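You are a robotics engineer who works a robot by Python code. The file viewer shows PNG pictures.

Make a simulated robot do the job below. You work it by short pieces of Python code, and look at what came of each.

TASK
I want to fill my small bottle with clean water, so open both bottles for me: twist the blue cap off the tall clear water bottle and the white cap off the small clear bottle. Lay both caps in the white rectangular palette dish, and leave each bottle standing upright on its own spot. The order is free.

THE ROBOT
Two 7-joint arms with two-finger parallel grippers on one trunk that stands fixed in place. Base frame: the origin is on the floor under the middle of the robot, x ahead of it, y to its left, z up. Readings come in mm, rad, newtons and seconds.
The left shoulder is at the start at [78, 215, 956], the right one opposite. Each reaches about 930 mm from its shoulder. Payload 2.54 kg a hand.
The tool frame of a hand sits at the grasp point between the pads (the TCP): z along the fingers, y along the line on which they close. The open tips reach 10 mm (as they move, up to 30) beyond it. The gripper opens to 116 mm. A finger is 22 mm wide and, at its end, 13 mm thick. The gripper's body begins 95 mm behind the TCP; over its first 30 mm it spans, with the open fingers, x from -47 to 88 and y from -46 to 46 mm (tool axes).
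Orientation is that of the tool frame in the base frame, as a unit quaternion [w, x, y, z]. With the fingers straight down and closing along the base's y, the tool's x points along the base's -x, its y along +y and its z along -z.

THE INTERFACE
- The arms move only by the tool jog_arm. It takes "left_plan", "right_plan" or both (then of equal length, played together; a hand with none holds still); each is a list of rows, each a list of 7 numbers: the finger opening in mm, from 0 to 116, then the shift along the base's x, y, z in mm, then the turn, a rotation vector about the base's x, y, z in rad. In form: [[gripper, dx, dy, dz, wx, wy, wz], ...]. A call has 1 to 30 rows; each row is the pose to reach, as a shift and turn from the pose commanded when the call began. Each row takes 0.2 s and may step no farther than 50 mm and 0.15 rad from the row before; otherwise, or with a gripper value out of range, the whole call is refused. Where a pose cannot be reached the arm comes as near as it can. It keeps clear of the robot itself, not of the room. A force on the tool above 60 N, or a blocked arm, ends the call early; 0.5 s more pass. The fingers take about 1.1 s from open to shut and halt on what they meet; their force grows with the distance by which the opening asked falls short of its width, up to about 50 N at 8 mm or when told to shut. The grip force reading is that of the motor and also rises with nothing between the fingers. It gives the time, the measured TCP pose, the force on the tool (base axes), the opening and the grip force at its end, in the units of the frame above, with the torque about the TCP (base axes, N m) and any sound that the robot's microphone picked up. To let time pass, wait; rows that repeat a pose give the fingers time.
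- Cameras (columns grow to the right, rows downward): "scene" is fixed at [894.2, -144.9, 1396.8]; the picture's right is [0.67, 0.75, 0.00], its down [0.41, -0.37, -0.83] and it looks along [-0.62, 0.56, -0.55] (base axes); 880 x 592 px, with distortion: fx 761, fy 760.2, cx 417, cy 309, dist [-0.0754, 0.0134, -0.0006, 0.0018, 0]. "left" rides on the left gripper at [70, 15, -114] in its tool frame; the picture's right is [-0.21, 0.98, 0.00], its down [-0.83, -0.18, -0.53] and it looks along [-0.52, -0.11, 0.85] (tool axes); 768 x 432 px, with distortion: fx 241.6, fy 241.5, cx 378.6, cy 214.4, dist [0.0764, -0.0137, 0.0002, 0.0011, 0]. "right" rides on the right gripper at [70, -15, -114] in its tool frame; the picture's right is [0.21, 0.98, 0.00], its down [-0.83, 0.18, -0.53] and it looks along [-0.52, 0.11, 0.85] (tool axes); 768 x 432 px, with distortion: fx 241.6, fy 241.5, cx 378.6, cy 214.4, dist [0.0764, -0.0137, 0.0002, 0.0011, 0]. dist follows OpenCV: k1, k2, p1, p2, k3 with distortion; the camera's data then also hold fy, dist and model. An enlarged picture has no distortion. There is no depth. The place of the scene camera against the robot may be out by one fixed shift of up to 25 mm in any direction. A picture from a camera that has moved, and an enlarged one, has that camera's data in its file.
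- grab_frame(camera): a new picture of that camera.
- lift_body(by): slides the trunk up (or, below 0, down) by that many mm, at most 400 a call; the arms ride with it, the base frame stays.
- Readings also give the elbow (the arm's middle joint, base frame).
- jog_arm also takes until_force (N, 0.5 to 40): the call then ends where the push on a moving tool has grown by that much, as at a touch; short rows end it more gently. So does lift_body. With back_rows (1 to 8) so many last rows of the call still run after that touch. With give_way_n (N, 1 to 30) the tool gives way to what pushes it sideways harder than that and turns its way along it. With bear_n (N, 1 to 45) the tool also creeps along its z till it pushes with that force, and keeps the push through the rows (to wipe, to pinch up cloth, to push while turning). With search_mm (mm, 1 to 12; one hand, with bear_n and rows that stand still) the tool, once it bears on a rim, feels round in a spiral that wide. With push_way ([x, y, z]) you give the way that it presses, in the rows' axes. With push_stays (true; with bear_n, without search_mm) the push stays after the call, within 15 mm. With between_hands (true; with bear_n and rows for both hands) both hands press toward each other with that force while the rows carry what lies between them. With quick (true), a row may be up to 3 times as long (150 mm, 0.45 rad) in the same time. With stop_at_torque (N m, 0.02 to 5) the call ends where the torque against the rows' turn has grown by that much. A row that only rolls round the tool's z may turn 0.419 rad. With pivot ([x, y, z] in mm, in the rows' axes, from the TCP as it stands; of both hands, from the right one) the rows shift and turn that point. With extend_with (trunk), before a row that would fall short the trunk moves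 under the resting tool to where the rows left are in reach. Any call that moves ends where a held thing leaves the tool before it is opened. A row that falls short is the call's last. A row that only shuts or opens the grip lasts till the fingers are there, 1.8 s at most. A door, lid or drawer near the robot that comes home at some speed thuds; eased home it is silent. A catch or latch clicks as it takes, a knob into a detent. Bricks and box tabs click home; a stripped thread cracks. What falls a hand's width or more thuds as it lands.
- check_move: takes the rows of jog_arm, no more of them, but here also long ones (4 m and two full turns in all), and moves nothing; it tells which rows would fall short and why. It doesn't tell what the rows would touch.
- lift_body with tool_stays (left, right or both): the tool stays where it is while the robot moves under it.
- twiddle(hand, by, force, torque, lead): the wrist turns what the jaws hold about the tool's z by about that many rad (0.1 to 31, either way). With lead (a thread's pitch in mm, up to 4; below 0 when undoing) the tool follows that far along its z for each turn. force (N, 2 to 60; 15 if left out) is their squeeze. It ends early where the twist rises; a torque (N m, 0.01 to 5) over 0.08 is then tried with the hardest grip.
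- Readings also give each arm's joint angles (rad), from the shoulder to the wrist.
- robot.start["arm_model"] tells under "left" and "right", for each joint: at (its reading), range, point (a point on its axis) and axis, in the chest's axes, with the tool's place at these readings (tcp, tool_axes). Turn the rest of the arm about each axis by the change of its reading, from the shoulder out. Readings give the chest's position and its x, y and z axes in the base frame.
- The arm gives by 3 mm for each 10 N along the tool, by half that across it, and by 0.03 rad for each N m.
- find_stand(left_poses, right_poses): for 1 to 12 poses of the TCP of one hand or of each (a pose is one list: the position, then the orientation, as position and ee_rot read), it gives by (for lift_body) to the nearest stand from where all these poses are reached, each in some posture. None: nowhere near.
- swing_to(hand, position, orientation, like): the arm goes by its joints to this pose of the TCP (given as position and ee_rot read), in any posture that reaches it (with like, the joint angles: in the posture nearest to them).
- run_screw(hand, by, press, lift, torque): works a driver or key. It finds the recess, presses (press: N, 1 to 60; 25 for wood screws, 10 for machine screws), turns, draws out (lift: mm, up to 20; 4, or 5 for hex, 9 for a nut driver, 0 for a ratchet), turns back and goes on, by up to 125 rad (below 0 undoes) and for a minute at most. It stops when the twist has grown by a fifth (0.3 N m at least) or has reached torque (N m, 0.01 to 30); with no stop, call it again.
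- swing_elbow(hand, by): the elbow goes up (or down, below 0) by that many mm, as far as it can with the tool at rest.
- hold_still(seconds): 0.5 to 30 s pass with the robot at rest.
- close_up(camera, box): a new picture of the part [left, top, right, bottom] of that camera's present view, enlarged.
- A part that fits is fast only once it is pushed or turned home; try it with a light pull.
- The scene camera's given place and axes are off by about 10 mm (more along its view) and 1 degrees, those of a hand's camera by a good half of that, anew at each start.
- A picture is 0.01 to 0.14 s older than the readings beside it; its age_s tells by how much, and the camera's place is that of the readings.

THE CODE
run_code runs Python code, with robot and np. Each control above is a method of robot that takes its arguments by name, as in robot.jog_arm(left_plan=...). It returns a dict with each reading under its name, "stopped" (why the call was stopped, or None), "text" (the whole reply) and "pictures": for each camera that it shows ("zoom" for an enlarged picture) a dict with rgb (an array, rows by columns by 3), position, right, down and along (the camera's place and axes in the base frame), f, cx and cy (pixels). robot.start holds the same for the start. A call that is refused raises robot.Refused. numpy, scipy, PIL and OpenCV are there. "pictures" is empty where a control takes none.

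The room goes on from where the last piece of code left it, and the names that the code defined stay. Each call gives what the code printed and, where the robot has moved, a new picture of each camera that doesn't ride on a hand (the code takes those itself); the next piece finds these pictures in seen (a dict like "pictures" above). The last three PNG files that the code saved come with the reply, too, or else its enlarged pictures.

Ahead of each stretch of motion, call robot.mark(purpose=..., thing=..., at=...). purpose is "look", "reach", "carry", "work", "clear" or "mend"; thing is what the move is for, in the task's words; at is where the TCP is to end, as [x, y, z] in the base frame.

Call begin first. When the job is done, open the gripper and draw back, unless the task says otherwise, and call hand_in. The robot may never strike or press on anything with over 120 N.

Request:
begin()

```text
The code runs in /workdir/runs/start0.
time_s: 0.0
left_position: [338.6, 440.6, 1138.8]
left_ee_rot: [-0.001, 0.001, 1.0, 0.0]
left_ft_force: [0.8, -0.5, 1.6]
left_wrist_torque: [0.05, -0.04, 0.0]
left_gripper_width: 116.0
left_grasp_force: 0.1
left_joint angles: [0.229, 2.409, 0.185, 1.454, 2.419, -2.011, 0.065]
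left_elbow: [37.1, 445.8, 1216.5]
right_position: [332.8, 27.8, 1155.1]
right_ee_rot: [0.0, -0.002, 1.0, 0.001]
right_ft_force: [0.0, -0.4, 0.9]
right_wrist_torque: [-0.02, -0.02, 0.01]
right_gripper_width: 116.1
right_grasp_force: 0.0
right_joint angles: [2.477, 0.216, -1.377, 1.379, -0.686, 2.011, -1.676]
right_elbow: [288.7, -273.0, 1233.3]
trunk travel left (down, up): [-192.0, 97.0]
chest position: [48.0, -1.0, 955.9]
chest axes: [[1.0, 0.0004, 0.0], [-0.0004, 1.0, 0.0], [0.0, 0.0, 1.0]]
at 0 s; pictures: scene
```

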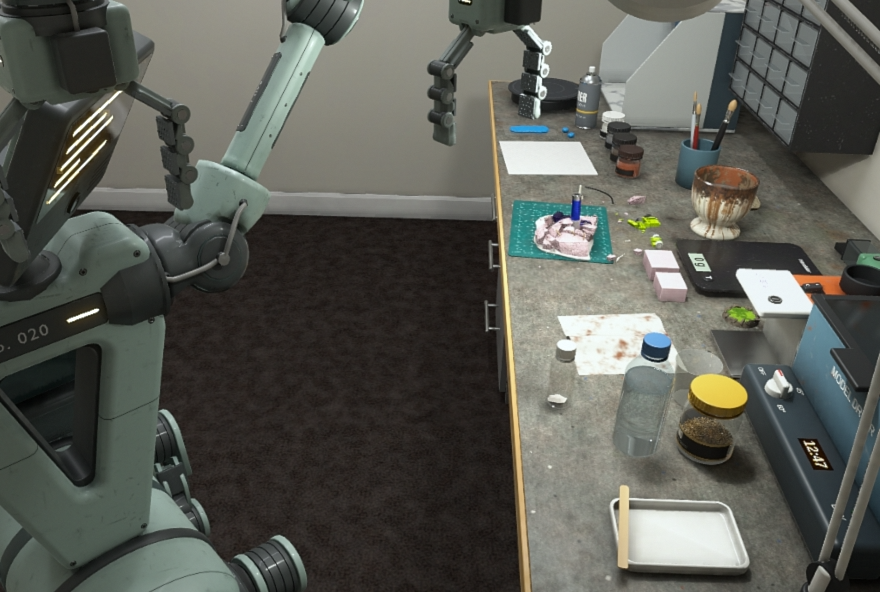

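```python
from PIL import Image
import cv2, json
print(robot.start.keys())
print(robot.start['arm_model'])
print({k:(v if k!='rgb' else v.shape) for k,v in robot.start['pictures']['scene'].items()})
z=robot.close_up(camera='scene',box=[520,300,800,490]); 
Image.fromarray(z['pictures']['zoom']['rgb']).save('z1.png')
Z1=z['pictures']['zoom']
print({k:(v if k!='rgb' else v.shape) for k,v in Z1.items()})
L0=robot.grab_frame(camera='left')['pictures']['left']
R0=robot.grab_frame(camera='right')['pictures']['right']
Image.fromarray(L0['rgb']).save('l.png');Image.fromarray(R0['rgb']).save('r.png')
print({k:(v if k!='rgb' else v.shape) for k,v in L0.items()})
print({k:(v if k!='rgb' else v.shape) for k,v in R0.items()})
```

```text
dict_keys(['stopped', 'text', 'time_s', 'left_position', 'left_ee_rot', 'left_ft_force', 'left_wrist_torque', 'left_gripper_width', 'left_grasp_force', 'left_joint angles', 'left_elbow', 'right_position', 'right_ee_rot', 'right_ft_force', 'right_wrist_torque', 'right_gripper_width', 'right_grasp_force', 'right_joint angles', 'right_elbow', 'trunk travel left (down, up)', 'chest position', 'chest axes', 'pictures', 'arm_model'])
{'left': {'at': [0.22951, 2.40943, 0.18483, 1.45386, 2.41955, -2.0101, 0.06423], 'range': [[-1.15192, 2.96706], [-0.40143, 2.56563], [-2.56563, 2.56563], [0.03491, 2.51327], [-2.86234, 2.86234], [-2.00713, 2.00713], [-3.00197, 3.00197]], 'point': [[30.0, 150.6, 0.0], [30.0, 215.0, 0.0], [12.2, 285.2, 76.0], [-10.6, 446.3, 260.3], [82.1, 453.6, 320.2], [291.0, 440.2, 418.5], [291.0, 440.2, 363.5]], 'axis': [[0.0, -1.0, 0.0], [0.9738, 0.0, 0.2274], [0.1691, -0.6685, -0.7242], [0.3284, 0.731, -0.5981], [-0.9032, 0.0578, -0.4253], [-0.0638, -0.998, -0.0001], [-0.0001, -0.0001, 1.0]], 'slides': [False, False, False, False, False, False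, False], 'tcp': [291.0, 440.2, 183.5], 'tool_axes': [[-1.0, -0.0004, -0.0001], [-0.0004, 1.0, 0.0001], [0.0001, 0.0001, -1.0]]}, 'right': {'at': [2.47715, 0.21642, -1.37654, 1.37916, -0.68539, 2.00992, -1.67464], 'range': [[-1.15192, 2.96706], [-0.40143, 2.56563], [-2.56563, 2.56563], [0.03491, 2.51327], [-2.86234, 2.86234], [-2.00713, 2.00713], [-3.00197, 3.00197]], 'point': [[30.0, -150.6, 0.0], [30.0, -215.0, 0.0], [93.2, -237.6, 80.7], [240.4, -271.0, 274.8], [262.4, -181.0, 335.2], [283.9, 27.0, 433.7], [284.0, 27.1, 378.7]], 'axis': [[0.0, -1.0, 0.0], [0.7872, 0.0, -0.6167], [0.6023, -0.2148, 0.7688], [-0.798, -0.1885, 0.5724], [0.0932, 0.8998, 0.4262], [-0.9947, 0.1031, -0.0003], [0.0004, 0.0011, -1.0]], 'slides': [False, False, False, False, False, False, False], 'tcp': [284.0, 27.3, 198.7], 'tool_axes': [[-1.0, -0.0006, -0.0004], [-0.0006, 1.0, 0.0011], [0.0004, 0.0011, -1.0]]}}
{'position': array([ 894.2, -144.9, 1396.8]), 'right': array([0.6669, 0.7452, 0.    ]), 'down': array([ 0.4119, -0.3687, -0.8333]), 'along': array([-0.6209,  0.5557, -0.5528]), 'f': 761.0, 'cx': 417.0, 'cy': 309.0, 'fy': 760.2, 'dist': array([-0.0754,  0.0134, -0.0006,  0.0018,  0.    ]), 'model': 'radial', 'age_s': 0.092, 'rgb': (592, 880, 3)}
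{'position': array([ 894.2, -144.9, 1396.8]), 'right': array([0.6669, 0.7452, 0.    ]), 'down': array([ 0.4119, -0.3687, -0.8333]), 'along': array([-0.6209,  0.5557, -0.5528]), 'f': 2297.2, 'cx': -305.6, 'cy': 27.3, 'age_s': 0.092, 'rgb': (587, 880, 3)}
{'position': array([ 268.8,  456.2, 1252.4]), 'right': array([2.129e-01, 9.771e-01, 5.000e-04]), 'down': array([ 0.8254, -0.1802,  0.535 ]), 'along': array([ 0.5228, -0.1135, -0.8448]), 'f': 241.6, 'cx': 378.6, 'cy': 214.4, 'fy': 241.5, 'dist': array([ 0.0764, -0.0137,  0.0002,  0.0011,  0.    ]), 'model': 'radial', 'age_s': 0.035, 'rgb': (432, 768, 3)}
{'position': array([ 261.7,   11.9, 1268.1]), 'right': array([-0.2148,  0.9767,  0.0027]), 'down': array([0.8264, 0.1803, 0.5334]), 'along': array([ 0.5205,  0.1169, -0.8458]), 'f': 241.6, 'cx': 378.6, 'cy': 214.4, 'fy': 241.5, 'dist': array([ 0.0764, -0.0137,  0.0002,  0.0011,  0.    ]), 'model': 'radial', 'age_s': 0.03, 'rgb': (432, 768, 3)}
at 0 s; pictures: z1.png, l.png, r.png
```

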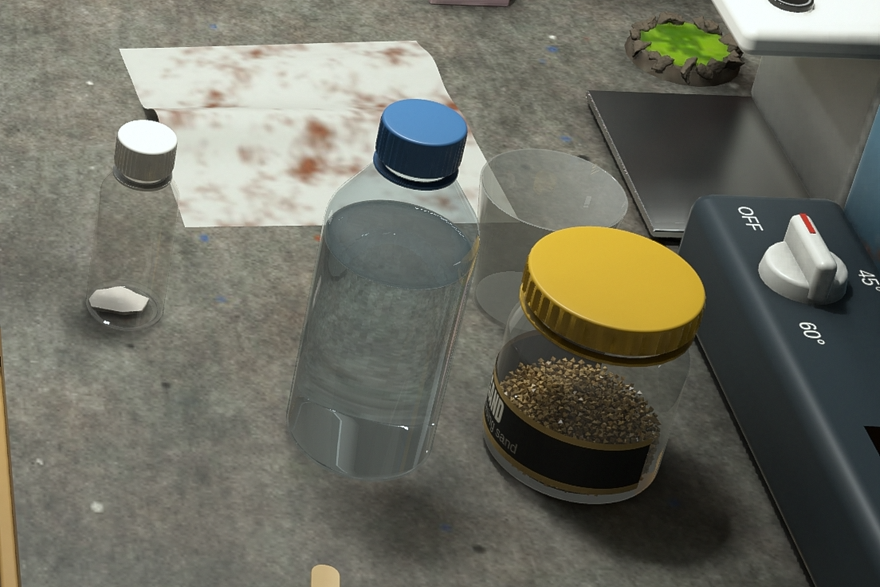

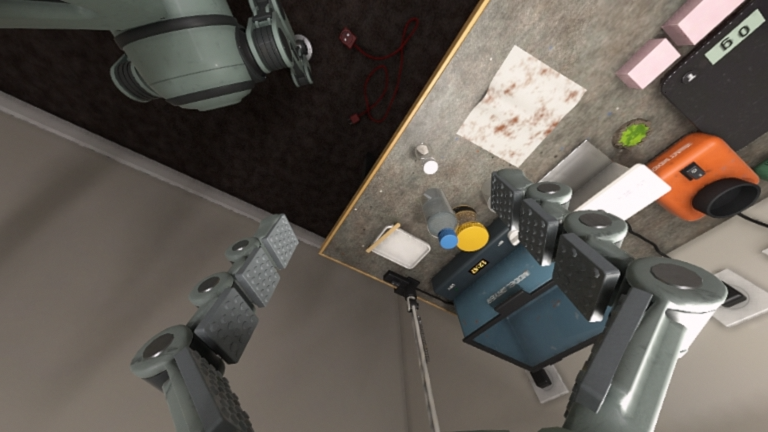

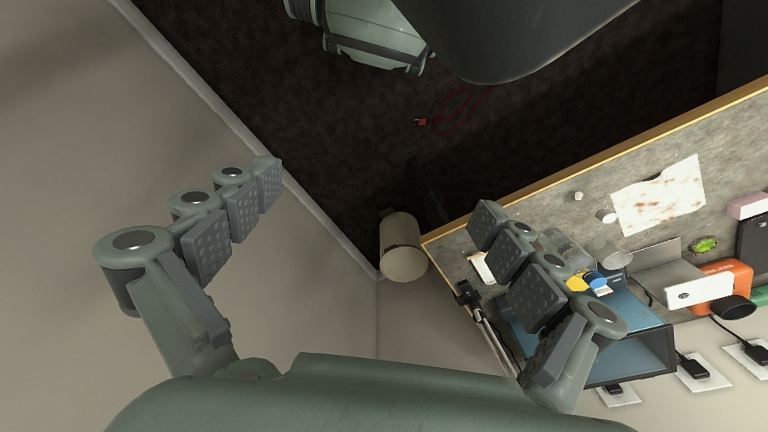

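```python
def zoom(cam,box,name=None):
    p=robot.close_up(camera=cam,box=box)['pictures']['zoom']
    if name: Image.fromarray(p['rgb']).save(name)
    return p
def ray(p,u,v):
    fy=p.get('fy',p['f'])
    if 'dist' in p and p['dist'] is not None:
        K=np.array([[p['f'],0,p['cx']],[0,fy,p['cy']],[0,0,1.]])
        x,y=cv2.undistortPoints(np.array([[[u,v]]],float),K,np.array(p['dist'],float))[0,0]
    else:
        x,y=(u-p['cx'])/p['f'],(v-p['cy'])/fy
    d=np.array(p['along'])+x*np.array(p['right'])+y*np.array(p['down'])
    return np.array(p['position'],float),d/np.linalg.norm(d)
def proj(p,X):
    X=np.asarray(X,float)-p['position']
    c=np.array([X@p['right'],X@p['down'],X@p['along']]).T
    x=c[...,0]/c[...,2];y=c[...,1]/c[...,2]
    if 'dist' in p and p['dist'] is not None:
        k1,k2,p1,p2,k3=p['dist'];r2=x*x+y*y;f=1+k1*r2+k2*r2*r2+k3*r2**3
        x,y=x*f+2*p1*x*y+p2*(r2+2*x*x), y*f+p1*(r2+2*y*y)+2*p2*x*y
    return np.stack([p['cx']+p['f']*x,p['cy']+p.get('fy',p['f'])*y],-1)
def tri(obs):
    A=np.zeros((3,3));b=np.zeros(3);rs=[ray(*o) for o in obs]
    for o,d in rs:
        M=np.eye(3)-np.outer(d,d);A+=M;b+=M@o
    X=np.linalg.solve(A,b)
    return X,[float(np.linalg.norm(np.cross(X-o,d))) for o,d in rs]
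def onz(p,u,v,z):
    o,d=ray(p,u,v);return o+d*(z-o[2])/d[2]
S0=robot.start['pictures']['scene']
ZL=zoom('left',[350,130,530,280],'zl.png')
ZR=zoom('right',[520,170,660,310],'zr.png')
ZD=zoom('scene',[590,460,790,592],'zd.png')
print(ZL['rgb'].shape,ZR['rgb'].shape)
```

```text
(435, 768, 3) (435, 768, 3)
at 0 s; pictures: zl.png, zr.png, zd.png
```

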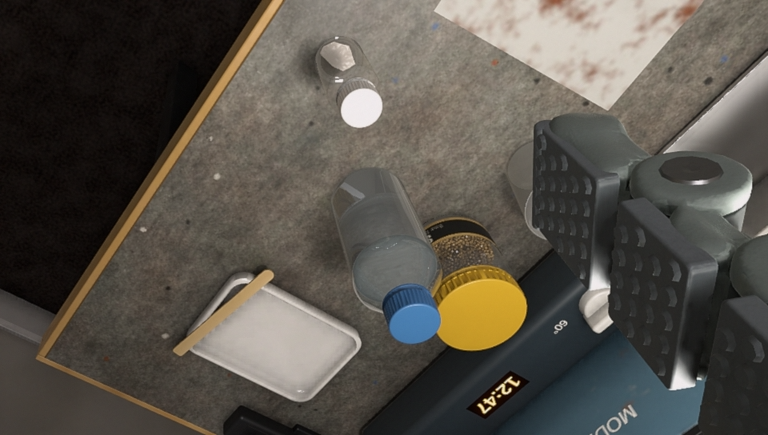

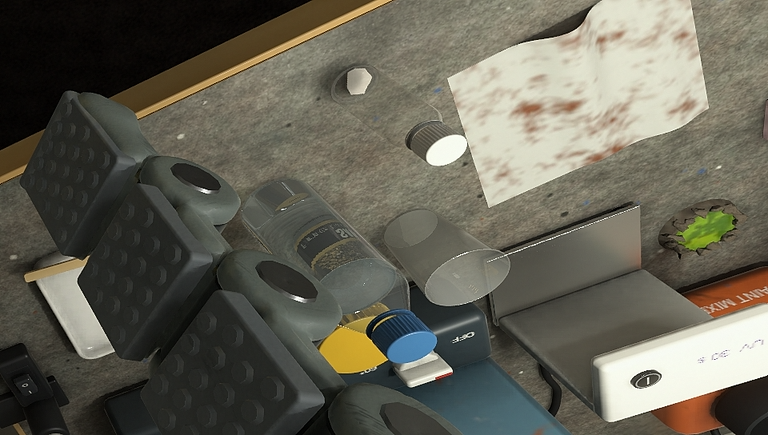

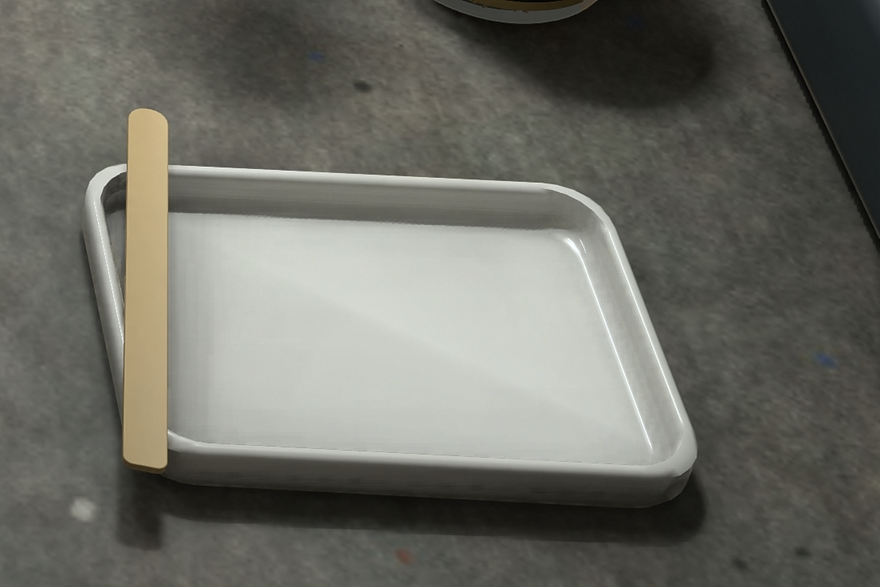

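```python
np.set_printoptions(precision=1,suppress=True)
feats={
'white cap':[(Z1,146.5,136.5),(ZL,361.5,107.5),(ZR,447,150)],
'blue cap':[(Z1,423.5,123),(ZL,415.5,323),(ZR,412,346)],
'yellow':[(Z1,616,280),(ZL,482,314)],
'paper c1':[(Z1,185.5,226),(ZL,434,12),(ZR,447.5,78)],
'paper c2':[(ZL,608,110),(ZR,489,207)],
'paper c3':[(Z1,417,41),(ZR,709,107)],
'small bottom':[(Z1,123,305),(ZL,339,58),(ZR,355,84)],
'stick far':[(ZD,148,109),(ZL,269.5,272.5)],
'stick near':[(ZD,145,468),(ZL,176,352),(ZR,25,277)],
'cup top':[(Z1,553,188),(ZR,467,278)],
'speck':[(Z1,96.5,507.5),(ZL,217,176)],
'speck2':[(Z1,204,238),(ZL,434,27),(ZR,439,91)],
}
for k,o in feats.items():
    X,e=tri(o);print(k,X,np.array(e))
    if len(o)==3:
        print('    ',tri(o[1:]),tri(o[:2])[0],tri([o[0],o[2]])[0])
```

```text
white cap [441.5 515.6 837.2] [ 9.4  6.1 12.2]
     (array([434.1, 510.3, 855.7]), [5.104662645144343, 5.104662645144394]) [447.3 511.4 832.3] [437.1 526.6 828.1]
blue cap [557.5 523.3 904. ] [10.3  8.8 11.7]
     (array([547. , 518.7, 919.5]), [6.4910472645820985, 6.49104726458206]) [564.7 518.3 901.9] [553.8 533.8 894.2]
yellow [625.5 579.5 831.9] [7.6 7.6]
paper c1 [422.6 585.5 741.3] [ 9.6  5.9 12.3]
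     (array([416.2, 578. , 762.8]), [5.2115280764062195, 5.211528076406301]) [427.3 582.  735.9] [417.9 596.2 731.9]
paper c2 [515.5 699.9 759.3] [5.7 5.7]
paper c3 [397.1 818.3 728.7] [11.2 11.2]
small bottom [441.  516.5 744.5] [ 9.3  5.5 12.4]
     (array([433.6, 511.1, 765.8]), [4.583582616435739, 4.583582616435658]) [445.8 512.3 739.1] [437.  527.3 734.4]
stick far [606.4 430.4 763. ] [3.7 3.7]
stick near [667.1 340.4 764.1] [ 8.1  8.4 12.2]
     (array([653.4, 340.7, 781.8]), [6.731305585039673, 6.731305585039678]) [673.5 333.5 764.8] [665.8 349.9 750.6]
cup top [553.1 663.8 797.1] [9.2 9.2]
speck [519.6 405.  743.2] [2.5 2.5]
speck2 [433.4 585.2 741.7] [10.2  5.7 12.9]
     (array([426.1, 577. , 764.8]), [4.852785064745718, 4.852785064745751]) [438.2 581.6 735.6] [429.1 596.2 732.2]
at 0 s; pictures: none, as the robot has not moved
```

```python
GL=zoom('scene',[390,0,610,150],'gl.png')
GR=zoom('scene',[0,0,400,280],'gr.png')
st=robot.start
print(proj(GL,st['left_position']),proj(GR,st['right_position']))
for s in (-1,1):
    print(proj(GL,np.array(st['left_position'])+[0,58*s,-10]),proj(GR,np.array(st['right_position'])+[0,58*s,-10]))
print(st['left_position'],st['left_ee_rot'])
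```

```text
[354.4 376.3] [242.2 397.4]
[203.5 457.9] [ 90.7 467.9]
[490.9 368.3] [389.6 380.1]
[338.6, 440.6, 1138.8] [-0.001, 0.001, 1.0, 0.0]
at 0 s; pictures: gl.png, gr.png
```

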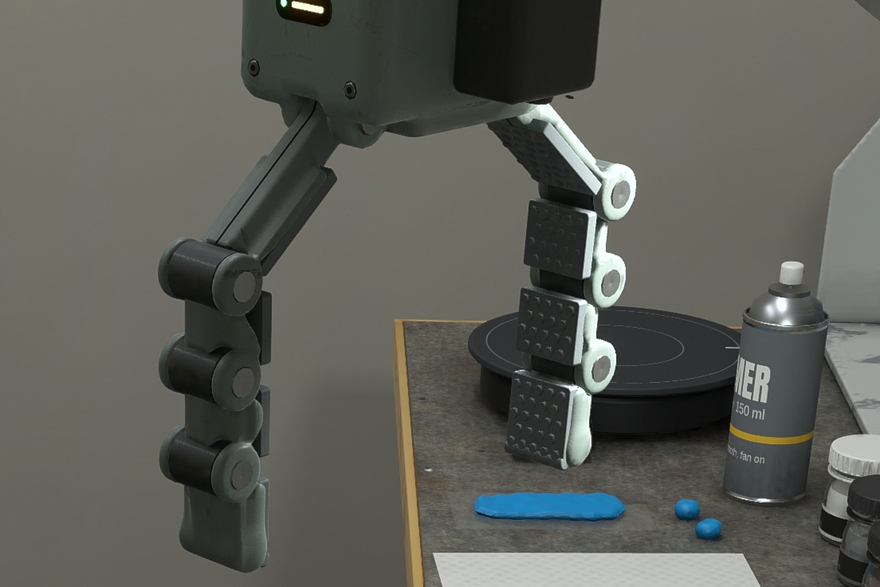

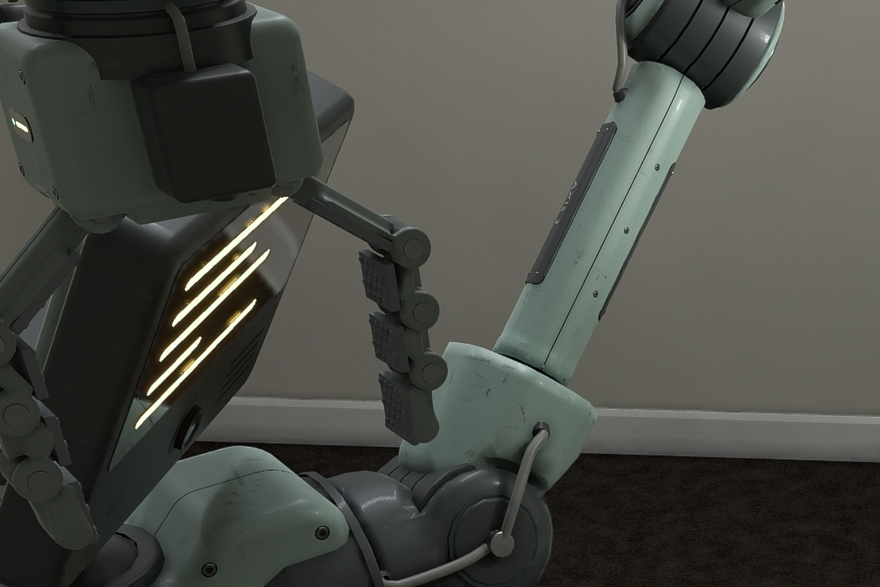

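```python
from scipy.spatial.transform import Rotation as Rot
def Rq(q): return Rot.from_quat([q[1],q[2],q[3],q[0]]).as_matrix()
def qR(R):
    x,y,z,w=Rot.from_matrix(R).as_quat();return [float(w),float(x),float(y),float(z)]
FL=zoom('left',[220,130,580,330],'fl.png')
FR=zoom('right',[200,110,560,310],'fr.png')
for p,h in ((FL,'left'),(FR,'right')):
    R=Rq(st[h+'_ee_rot']);t=np.array(st[h+'_position'])
    for s in (-1,1):
        for x in (-11,11):
            print(h,s,x,proj(p,t+R@[x,58*s,10]))
SW=zoom('scene',[480,180,880,450],'sw.png')
```

```text
left -1 -11 [153.4 231.4]
left -1 11 [121.  167.8]
left 1 -11 [561.8 158. ]
left 1 11 [562.3  81.5]
right -1 -11 [160.7 207.4]
right -1 11 [160.2 131.6]
right 1 -11 [568.1 279.8]
right 1 11 [600.1 216.7]
at 0 s; pictures: fl.png, fr.png, sw.png
```

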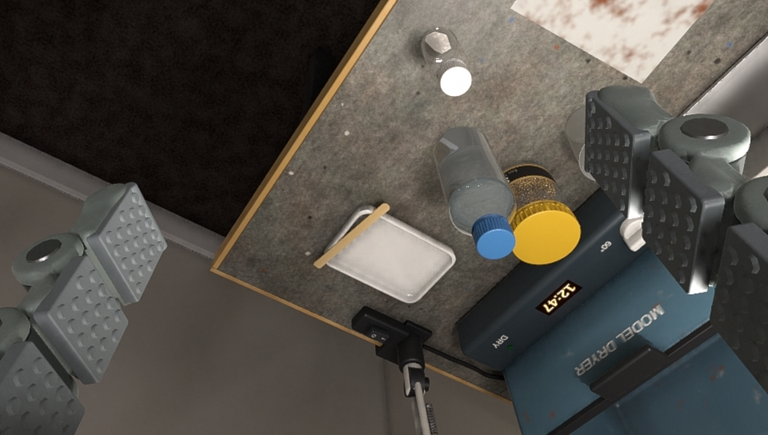

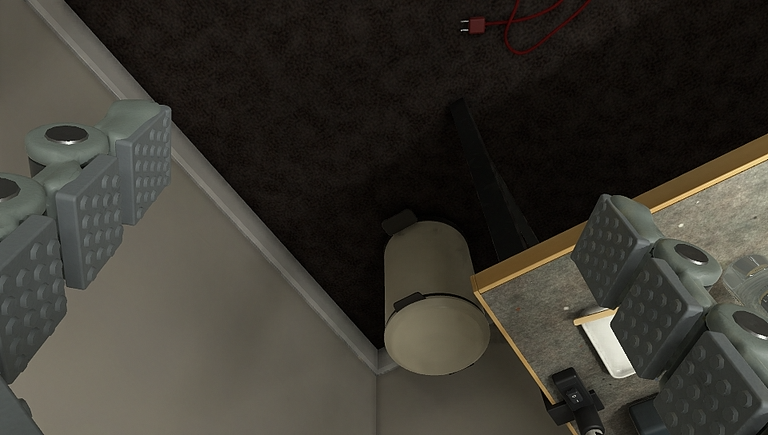

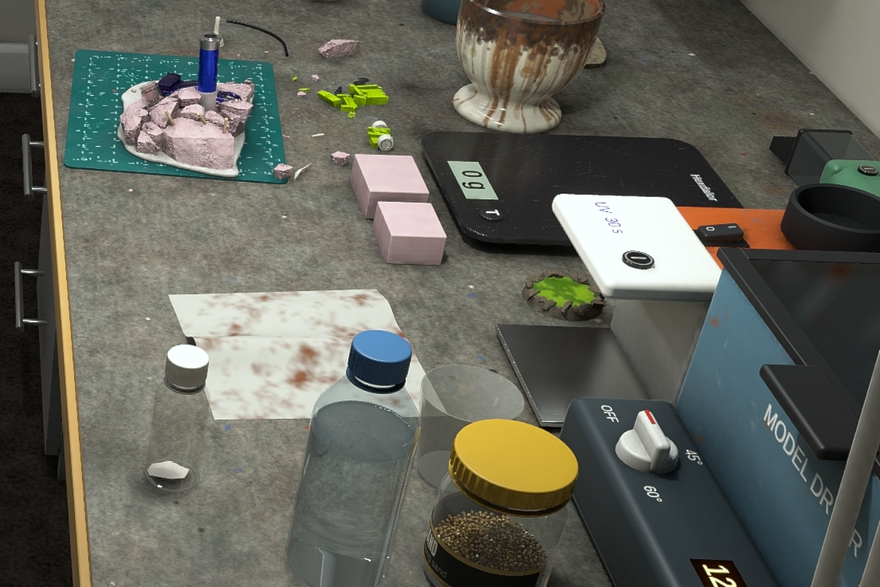

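```python
def mont(ps,name,cols=2):
    ims=[p['rgb'] if isinstance(p,dict) else p for p in ps]
    h=max(i.shape[0] for i in ims);w=max(i.shape[1] for i in ims)
    rows=(len(ims)+cols-1)//cols
    M=np.zeros((rows*h,cols*w,3),np.uint8)
    for k,i in enumerate(ims):
        M[(k//cols)*h:(k//cols)*h+i.shape[0],(k%cols)*w:(k%cols)*w+i.shape[1]]=i
    Image.fromarray(M).save(name);return (w,h)
FL1=zoom('left',[220,200,348,272]);FL2=zoom('left',[440,160,568,232])
FR1=zoom('right',[210,140,338,212]);FR2=zoom('right',[420,185,548,257])
print(mont([FL1,FL2,FR1,FR2],'f.png'))
GL2=zoom('scene',[415,55,562,154],'gl2.png')
GR2=zoom('scene',[100,115,247,214],'gr2.png')
```

```text
(768, 435)
at 0 s; pictures: f.png, gl2.png, gr2.png
```

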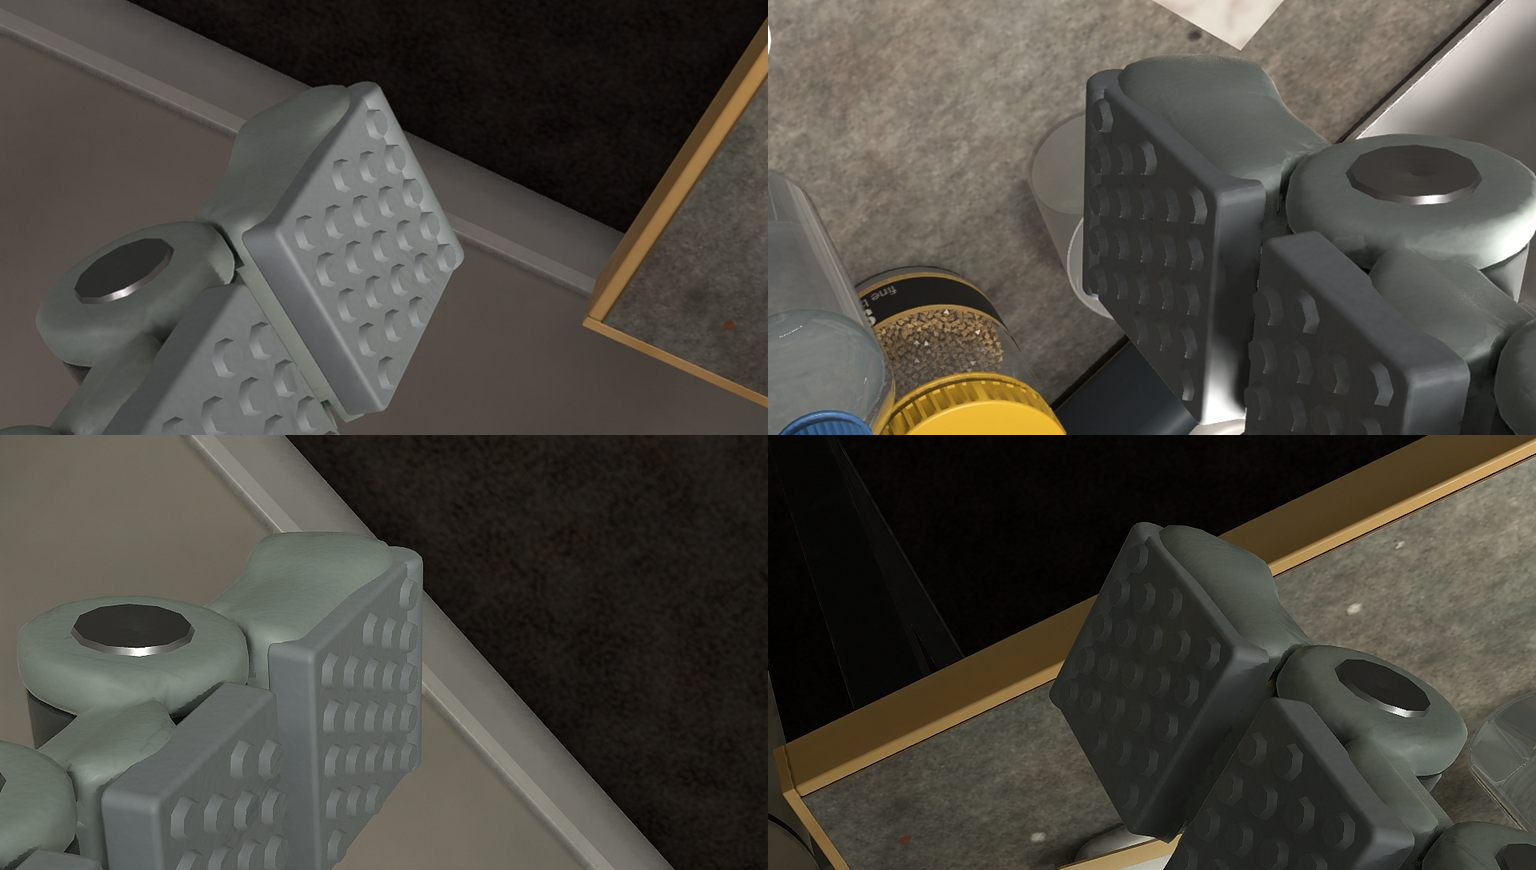

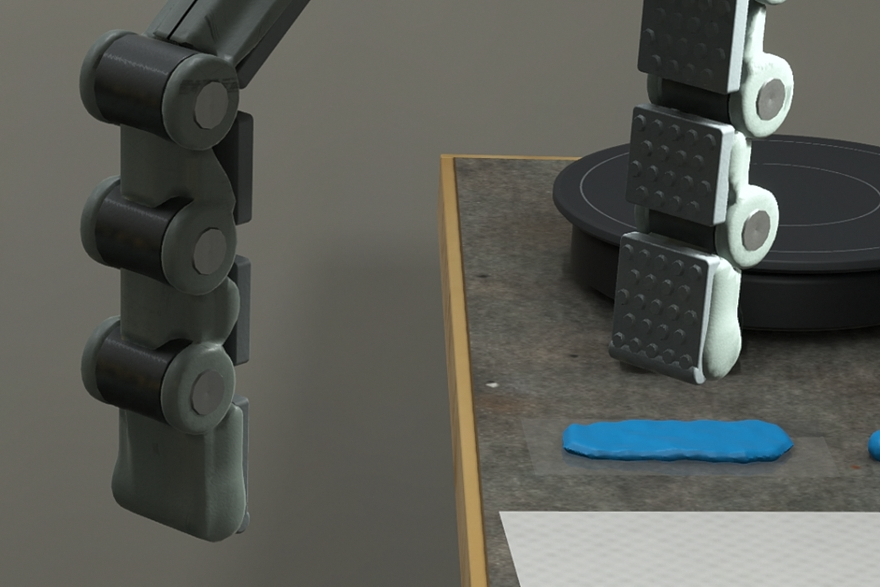

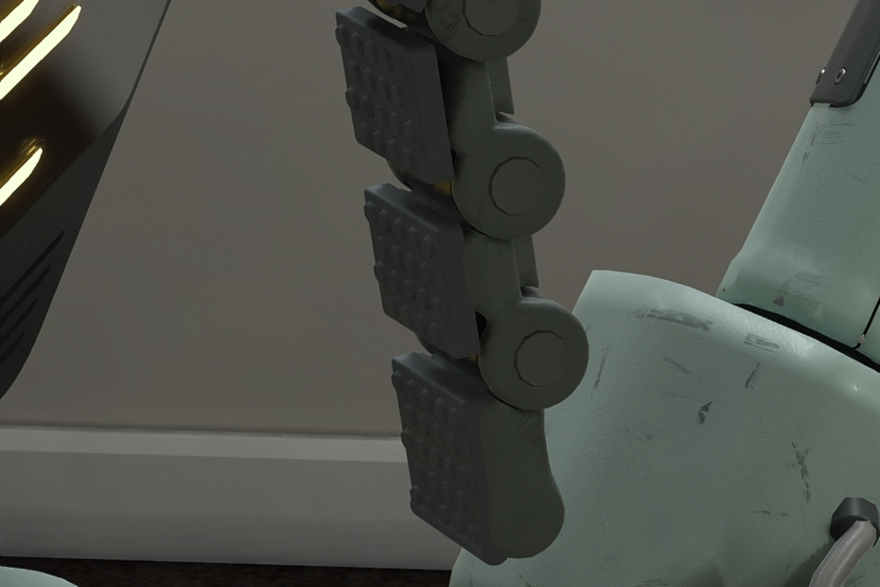

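```python
from scipy.optimize import least_squares
NOM={'left':np.array([70,15,-114.]),'right':np.array([70,-15,-114.])}
for p in (Z1,ZD,GL,GR,GL2,GR2,SW,S0): p['cam']='scene'
for p in (ZL,FL,FL1,FL2,L0): p['cam']='left'
for p in (ZR,FR,FR1,FR2,R0): p['cam']='right'
_zoom=zoom
def zoom(cam,box,name=None):
    p=_zoom(cam,box,name);p['cam']=cam;return p
def grab(cam,name=None):
    p=robot.grab_frame(camera=cam)['pictures'][cam];p['cam']=cam
    if name: Image.fromarray(p['rgb']).save(name)
    return p
CAL={c:np.zeros(6) for c in ('scene','left','right')}
def corr(p,cal=None):
    c=(cal or CAL)[p['cam']]
    R=np.array([p['right'],p['down'],p['along']]).T
    R2=R@Rot.from_rotvec(c[3:]).as_matrix()
    q=dict(p);q['position']=np.array(p['position'])+R@c[:3];q['right'],q['down'],q['along']=R2.T
    return q
POSE0={h:(Rq(st[h+'_ee_rot']),np.array(st[h+'_position'])) for h in ('left','right')}
# finger obs: pic, hand pose, kind, sx, sy, u, v
fo=[]
def add(p,h,sy,lst):
    for kind,sx,u,v in lst: fo.append((p,POSE0[h],kind,sx,sy,u,v))
add(FL1,'left',-1,[('t',1,372,84),('t',-1,464,259),('r',1,262,237),('r',-1,384,407),('j3',1,124,267)])
add(FL2,'left',1,[('t',1,320,78),('t',-1,316,290),('r',1,449,195),('r',-1,432,424),('j3',1,646,171)])
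add(FR1,'right',-1,[('t',1,421,117),('t',-1,420,330),('r',1,311,224),('j3',1,132,191)])
add(FR2,'right',1,[('t',1,368,88),('t',-1,282,263),('r',1,476,222),('r',-1,363,396),('j3',1,615,249)])
add(GL2,'left',1,[('t',1,610,352),('t',-1,698,383),('r',1,622,234),('r',-1,710,262),('j3',-1,757,230),('j2',-1,771,99)])
add(GL2,'left',-1,[('j3',-1,208,393),('j2',-1,209,251),('j1',-1,210,105)])
add(GL,'left',1,[('j1',-1,621,193)])
add(GR2,'right',1,[('t',1,411,507),('t',-1,493,565),('r',1,392,359),('r',-1,472,405),('j3',-1,542,358),('j2',-1,517,186)])
add(GR,'right',-1,[('j3',-1,41,485),('j2',-1,16,416)])
add(GR,'right',1,[('j1',-1,413,248)])
feats['corner']=[(FL1,584,324),(FR2,17,358)]
feats['red speck']=[(FL1,728,324),(FR2,138,405),(ZD,404,557)]
feats['white speck']=[(ZD,83,510),(FR2,270,402),(ZL,165,336)]
feats['speck'].append((FR2,586,174))
feats['speck3']=[(FR2,631,110),(Z1,39,462),(ZL,215,144)]
table=['paper c1','paper c2','speck','speck2','red speck','white speck','speck3','corner']
g0=np.array([11,58.5,10,-15,12,69,-22,-47,-72.])
def fpt(g,kind,sx,sy):
    a,yb,zt,zr,b,yj,z3,z2,z1=g
    return {'t':[sx*a,sy*yb,zt],'r':[sx*a,sy*yb,zr],'j3':[sx*b,sy*yj,z3],'j2':[sx*b,sy*yj,z2],'j1':[sx*b,sy*yj,z1]}[kind]
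def BA(verbose=True):
    global CAL,G,ZT,PTS
    names=list(feats)
    X0=np.array([tri([(corr(p),u,v) for p,u,v in feats[n]])[0] for n in names])
    def un(x): return {'scene':x[0:6],'left':x[6:12],'right':x[12:18]},x[18:27],x[27],x[28:].reshape(-1,3)
    def res(x,det=False):
        cal,g,zt,X=un(x);r=[];cache={}
        def C(p):
            if id(p) not in cache: cache[id(p)]=corr(p,cal)
            return cache[id(p)]
        def e(p,P,u,v):
            q=C(p);return (proj(q,P)-[u,v])/q['f']*((P-q['position'])@q['along'])
        for p,(R,t),kind,sx,sy,u,v in fo:
            d=e(p,t+R@fpt(g,kind,sx,sy),u,v);r+=list(d/0.7)
        for n,P in zip(names,X):
            ds=[e(p,P,u,v) for p,u,v in feats[n]]
            if det and not n.startswith('_'): print(n,P,np.array([np.linalg.norm(d) for d in ds]))
            for d in ds: r+=list(d/0.7)
            if n in table: r.append((P[2]-zt)/0.7)
        r+=list(cal['scene']/[15,15,20,.015,.015,.015])
        for h in('left','right'): r+=list(cal[h]/[4,4,6,.008,.008,.008])
        r+=list((g-g0)/[1,.7,1,10,5,10,10,10,10])
        return np.array(r)
    x0=np.r_[CAL['scene'],CAL['left'],CAL['right'],g0,750,X0.ravel()]
    s=least_squares(res,x0,loss='soft_l1',x_scale='jac')
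    CAL,G,ZT,X=un(s.x);PTS=dict(zip(names,X))
    r=res(s.x,verbose)
    print('rms',np.sqrt(np.mean(r**2)),'finger rms',np.sqrt(np.mean(r[:2*len(fo)]**2)));print('G',G,'ZT',ZT)
    for c in CAL: print(c,CAL[c][:3],np.degrees(CAL[c][3:]).round(2).tolist())
BA()
```

```text
white cap [430.  501.2 868.3] [0.1 0.2 0.3]
blue cap [540.8 509.4 929.1] [0.4 0.3 0.1]
yellow [599.6 566.  862.7] [0.4 0.4]
paper c1 [412.1 565.3 780.3] [0.3 0.4 0.5]
paper c2 [506.8 679.4 780. ] [0.2 0.2]
paper c3 [392.  776.6 777.4] [0.3 0.2]
small bottom [429.4 501.2 781.3] [0.  0.6 0.6]
stick far [581.  425.9 796. ] [0.4 0.4]
stick near [645.4 334.3 794.1] [0.2 0.2 0.3]
cup top [539.6 631.4 839.3] [0.2 0.2]
speck [498.4 401.8 779.9] [0.4 0.5 0.4]
speck2 [422.4 565.2 780.3] [0.4 0.6 1. ]
corner [637.9 208.6 780. ] [0.2 0.3]
red speck [651.1 269.2 780.7] [ 0.8  0.5 96.4]
white speck [637.6 325.4 780. ] [0.5 0.3 0.1]
speck3 [468.7 404.3 780.2] [0.5 1.  4.1]
rms 9.889814643305243 finger rms 0.6009349015342115
G [ 11.   58.9   9.9 -13.1  12.1  70.8 -16.5 -40.8 -64.9] ZT 780.1608908996296
scene [-10.2 -14.6  19.8] [1.09, 0.06, -0.19]
left [-2.7 -3.5  1.8] [-0.03, -0.71, 0.12]
right [-2.   6.2 -3.6] [-0.13, 0.12, -0.03]
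at 0 s; pictures: none, as the robot has not moved
```

```python
feats['red speck']=feats['red speck'][:2];feats['speck3']=feats['speck3'][:2]
BA()
ZS=zoom('scene',[490,322,637,421],'zs.png')
ZB=zoom('scene',[550,325,755,463],'zb.png')
ZC=zoom('scene',[600,310,747,409],'zc.png')
```

```text
white cap [430.5 502.2 867.7] [0.1 0.1 0.2]
blue cap [541.4 510.4 929. ] [0.3 0.3 0.1]
yellow [600.4 567.4 862.7] [0.4 0.4]
paper c1 [412.7 566.7 779.1] [0.2 0.5 0.5]
paper c2 [507.8 681.7 778.8] [0.3 0.4]
paper c3 [392.2 778.  776.5] [0.1 0.1]
small bottom [430.1 502.5 780.2] [0.1 0.4 0.5]
stick far [582.  427.2 795.5] [0.4 0.4]
stick near [646.7 335.5 793.5] [0.3 0.2 0.1]
cup top [540.2 632.7 838.8] [0.4 0.3]
speck [499.4 403.  778.8] [0.2 0.4 0.3]
speck2 [423.  566.6 779.2] [0.4 0.5 1.1]
corner [639.6 209.4 778.7] [0.3 0.3]
red speck [652.8 269.6 779.1] [0.3 0.4]
white speck [639.1 326.6 779. ] [0.1 0.1 0.1]
speck3 [468.8 404.8 779. ] [0.1 0.1]
rms 0.504087342235487 finger rms 0.5932960035606415
G [ 11.   58.9   9.9 -13.1  12.2  70.9 -16.6 -41.  -65.1] ZT 778.9821378236109
scene [ -9.  -16.9  18.2] [0.9, 0.02, -0.35]
left [-3.3 -3.6  1.7] [-0.07, -0.51, 0.13]
right [-2.   6.1 -3.8] [-0.2, 0.11, -0.06]
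at 0 s; pictures: zs.png, zb.png, zc.png
```

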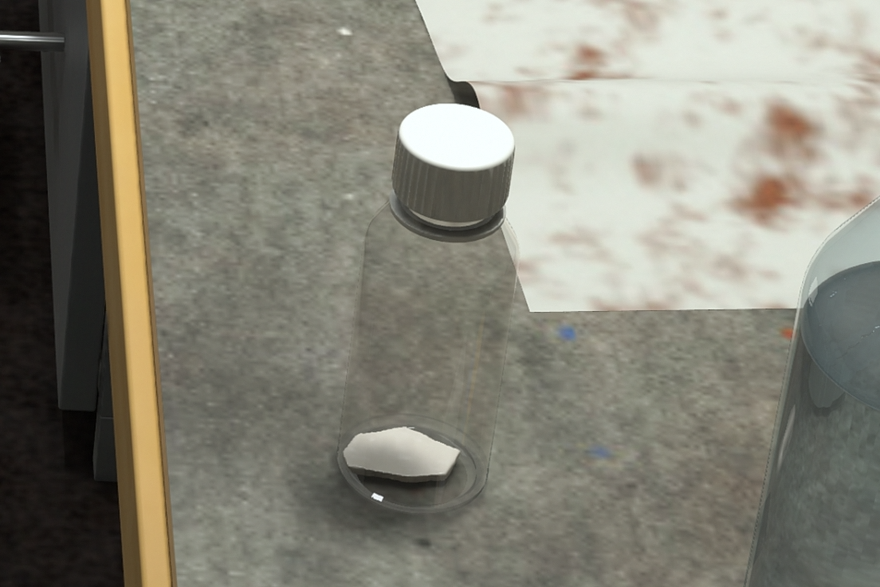

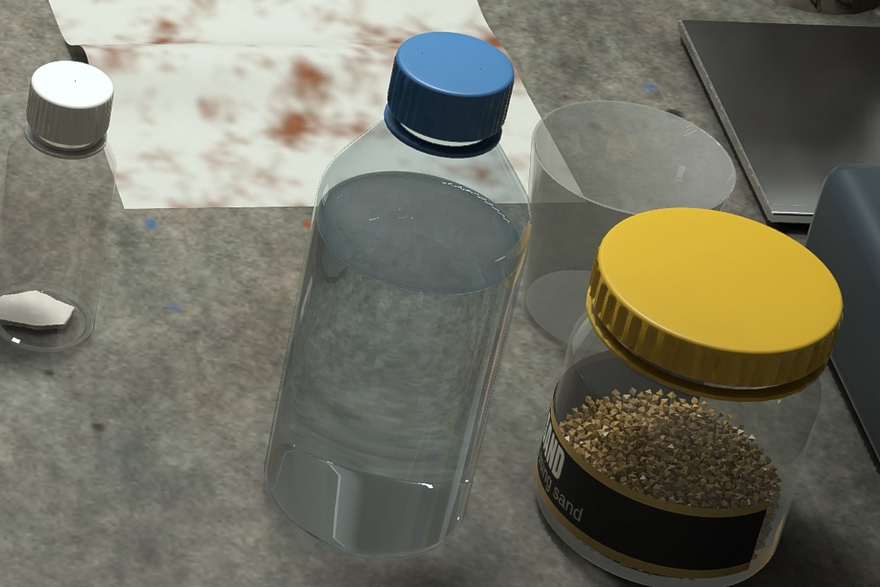

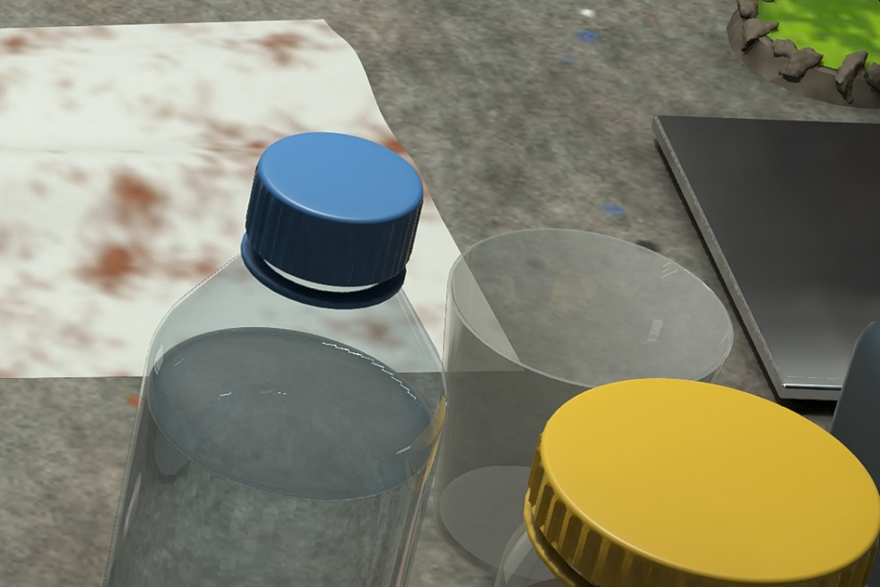

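```python
def circ(c,r,z,n=90):
    a=np.linspace(0,2*np.pi,n);return np.c_[c[0]+r*np.cos(a),c[1]+r*np.sin(a),np.full(n,z)]
def over(p,curves,name=None,col=(255,0,0)):
    im=p['rgb'].copy();q=corr(p)
    for c in curves:
        uv=proj(q,c)
        cv2.polylines(im,[np.round(uv*16).astype(np.int32)],False,col,1,cv2.LINE_AA,4)
    if name: Image.fromarray(im).save(name)
    return im
W=PTS['white cap'].copy();B=PTS['blue cap'].copy();Y=PTS['yellow'].copy();CUP=PTS['cup top'].copy()
cw=[circ(W,11.3,W[2]),circ(W,11.5,W[2]-14),circ(W,11.5,W[2]-18),circ(W,15.5,780),circ(W,15.5,838)]
cb=[circ(B,15,B[2]),circ(B,15.3,B[2]-15),circ(B,15.5,B[2]-19),circ(B,28,782),circ(B,28,880),circ(B,28,890),circ(Y,33,Y[2]),circ(Y,35,782),circ(CUP,30,CUP[2])]
over(ZS,cw,'zs.png');over(ZB,cb,'zb.png');over(ZC,cb,'zc.png')
q=corr(S0)
for uv in [(490,82),(508,340),(521,590)]: print('edge',onz(q,*uv,779))
q=corr(ZD)
for uv in [(80,162),(595,186),(708,477),(130,447)]: print('dish rim',onz(q,*uv,793))
q=corr(ZL)
for uv in [(237,267),(367,336),(302,408),(182,346)]: print('dish rim L',onz(q,*uv,793))
```

```text
edge [-618.4 1473.7  779. ]
edge [294.2 555.  779. ]
edge [590.8 252.  779. ]
dish rim [580.5 401.8 793. ]
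dish rim [670.9 492.4 793. ]
dish rim [733.2 430.5 793. ]
dish rim [641.  338.5 793. ]
dish rim L [572.8 403.  793. ]
dish rim L [664.1 494.7 793. ]
dish rim L [735.  429.3 793. ]
dish rim L [641.6 341.7 793. ]
at 0 s; pictures: zs.png, zb.png, zc.png
```

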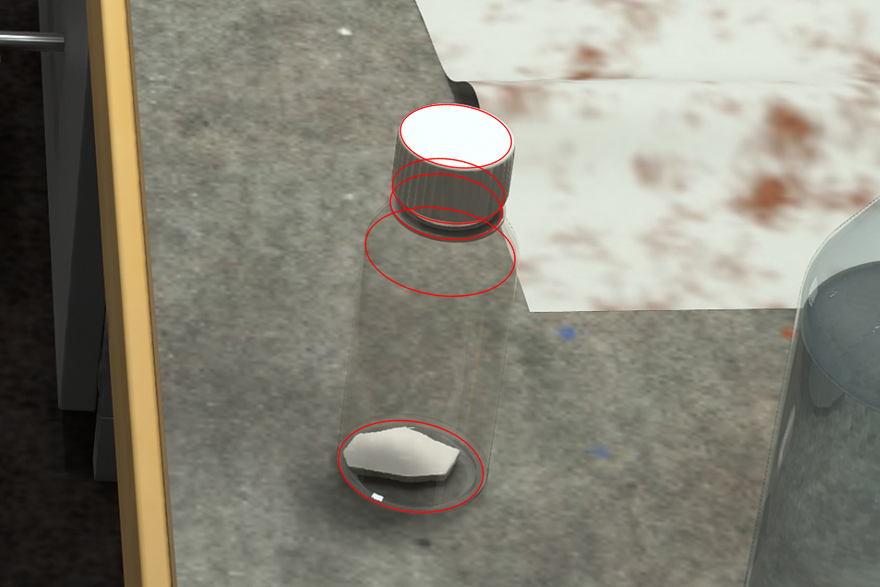

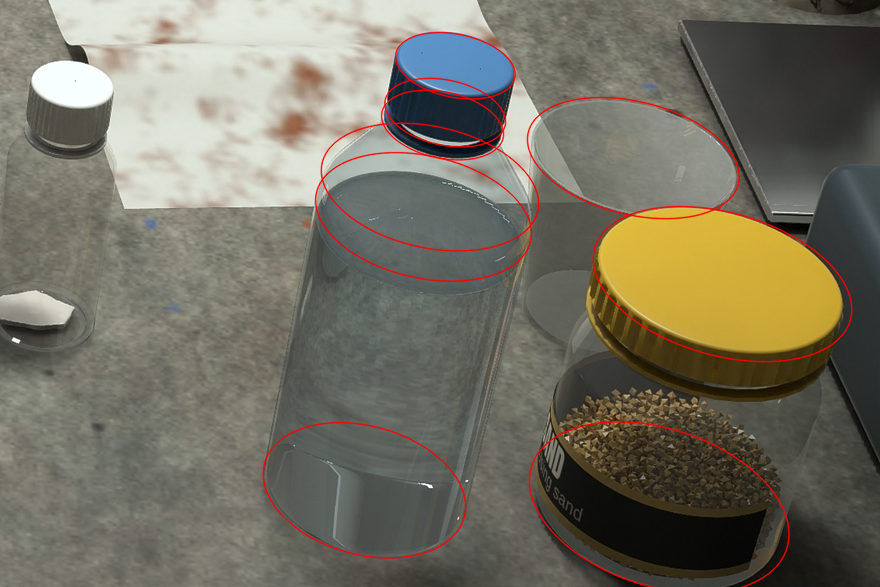

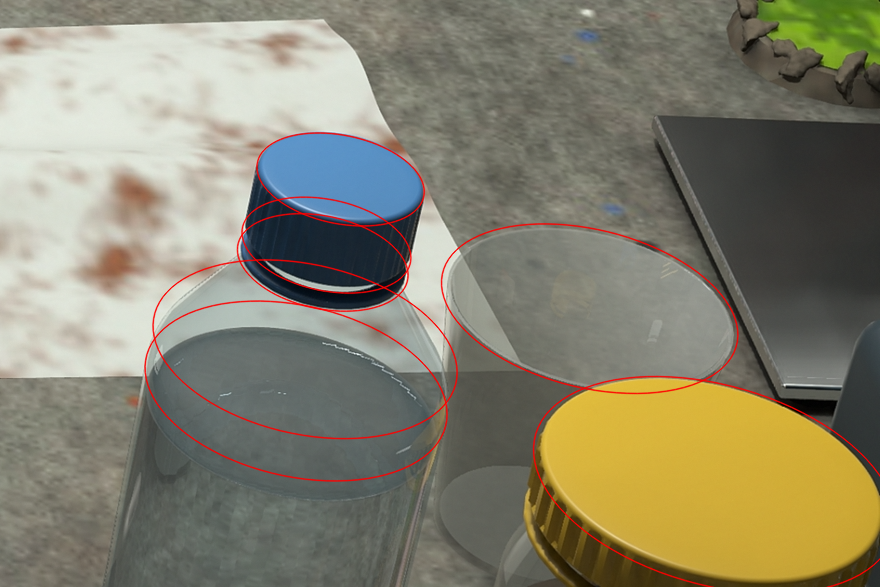

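```python
A1=zoom('scene',[560,0,880,215],'a1.png')
A2=zoom('scene',[560,270,880,592],'a2.png')
A3=zoom('left',[330,230,690,432]);A4=zoom('right',[400,230,760,432])
mont([A3,A4],'a3.png',1)
```

```text
at 0 s; pictures: a1.png, a2.png, a3.png
```

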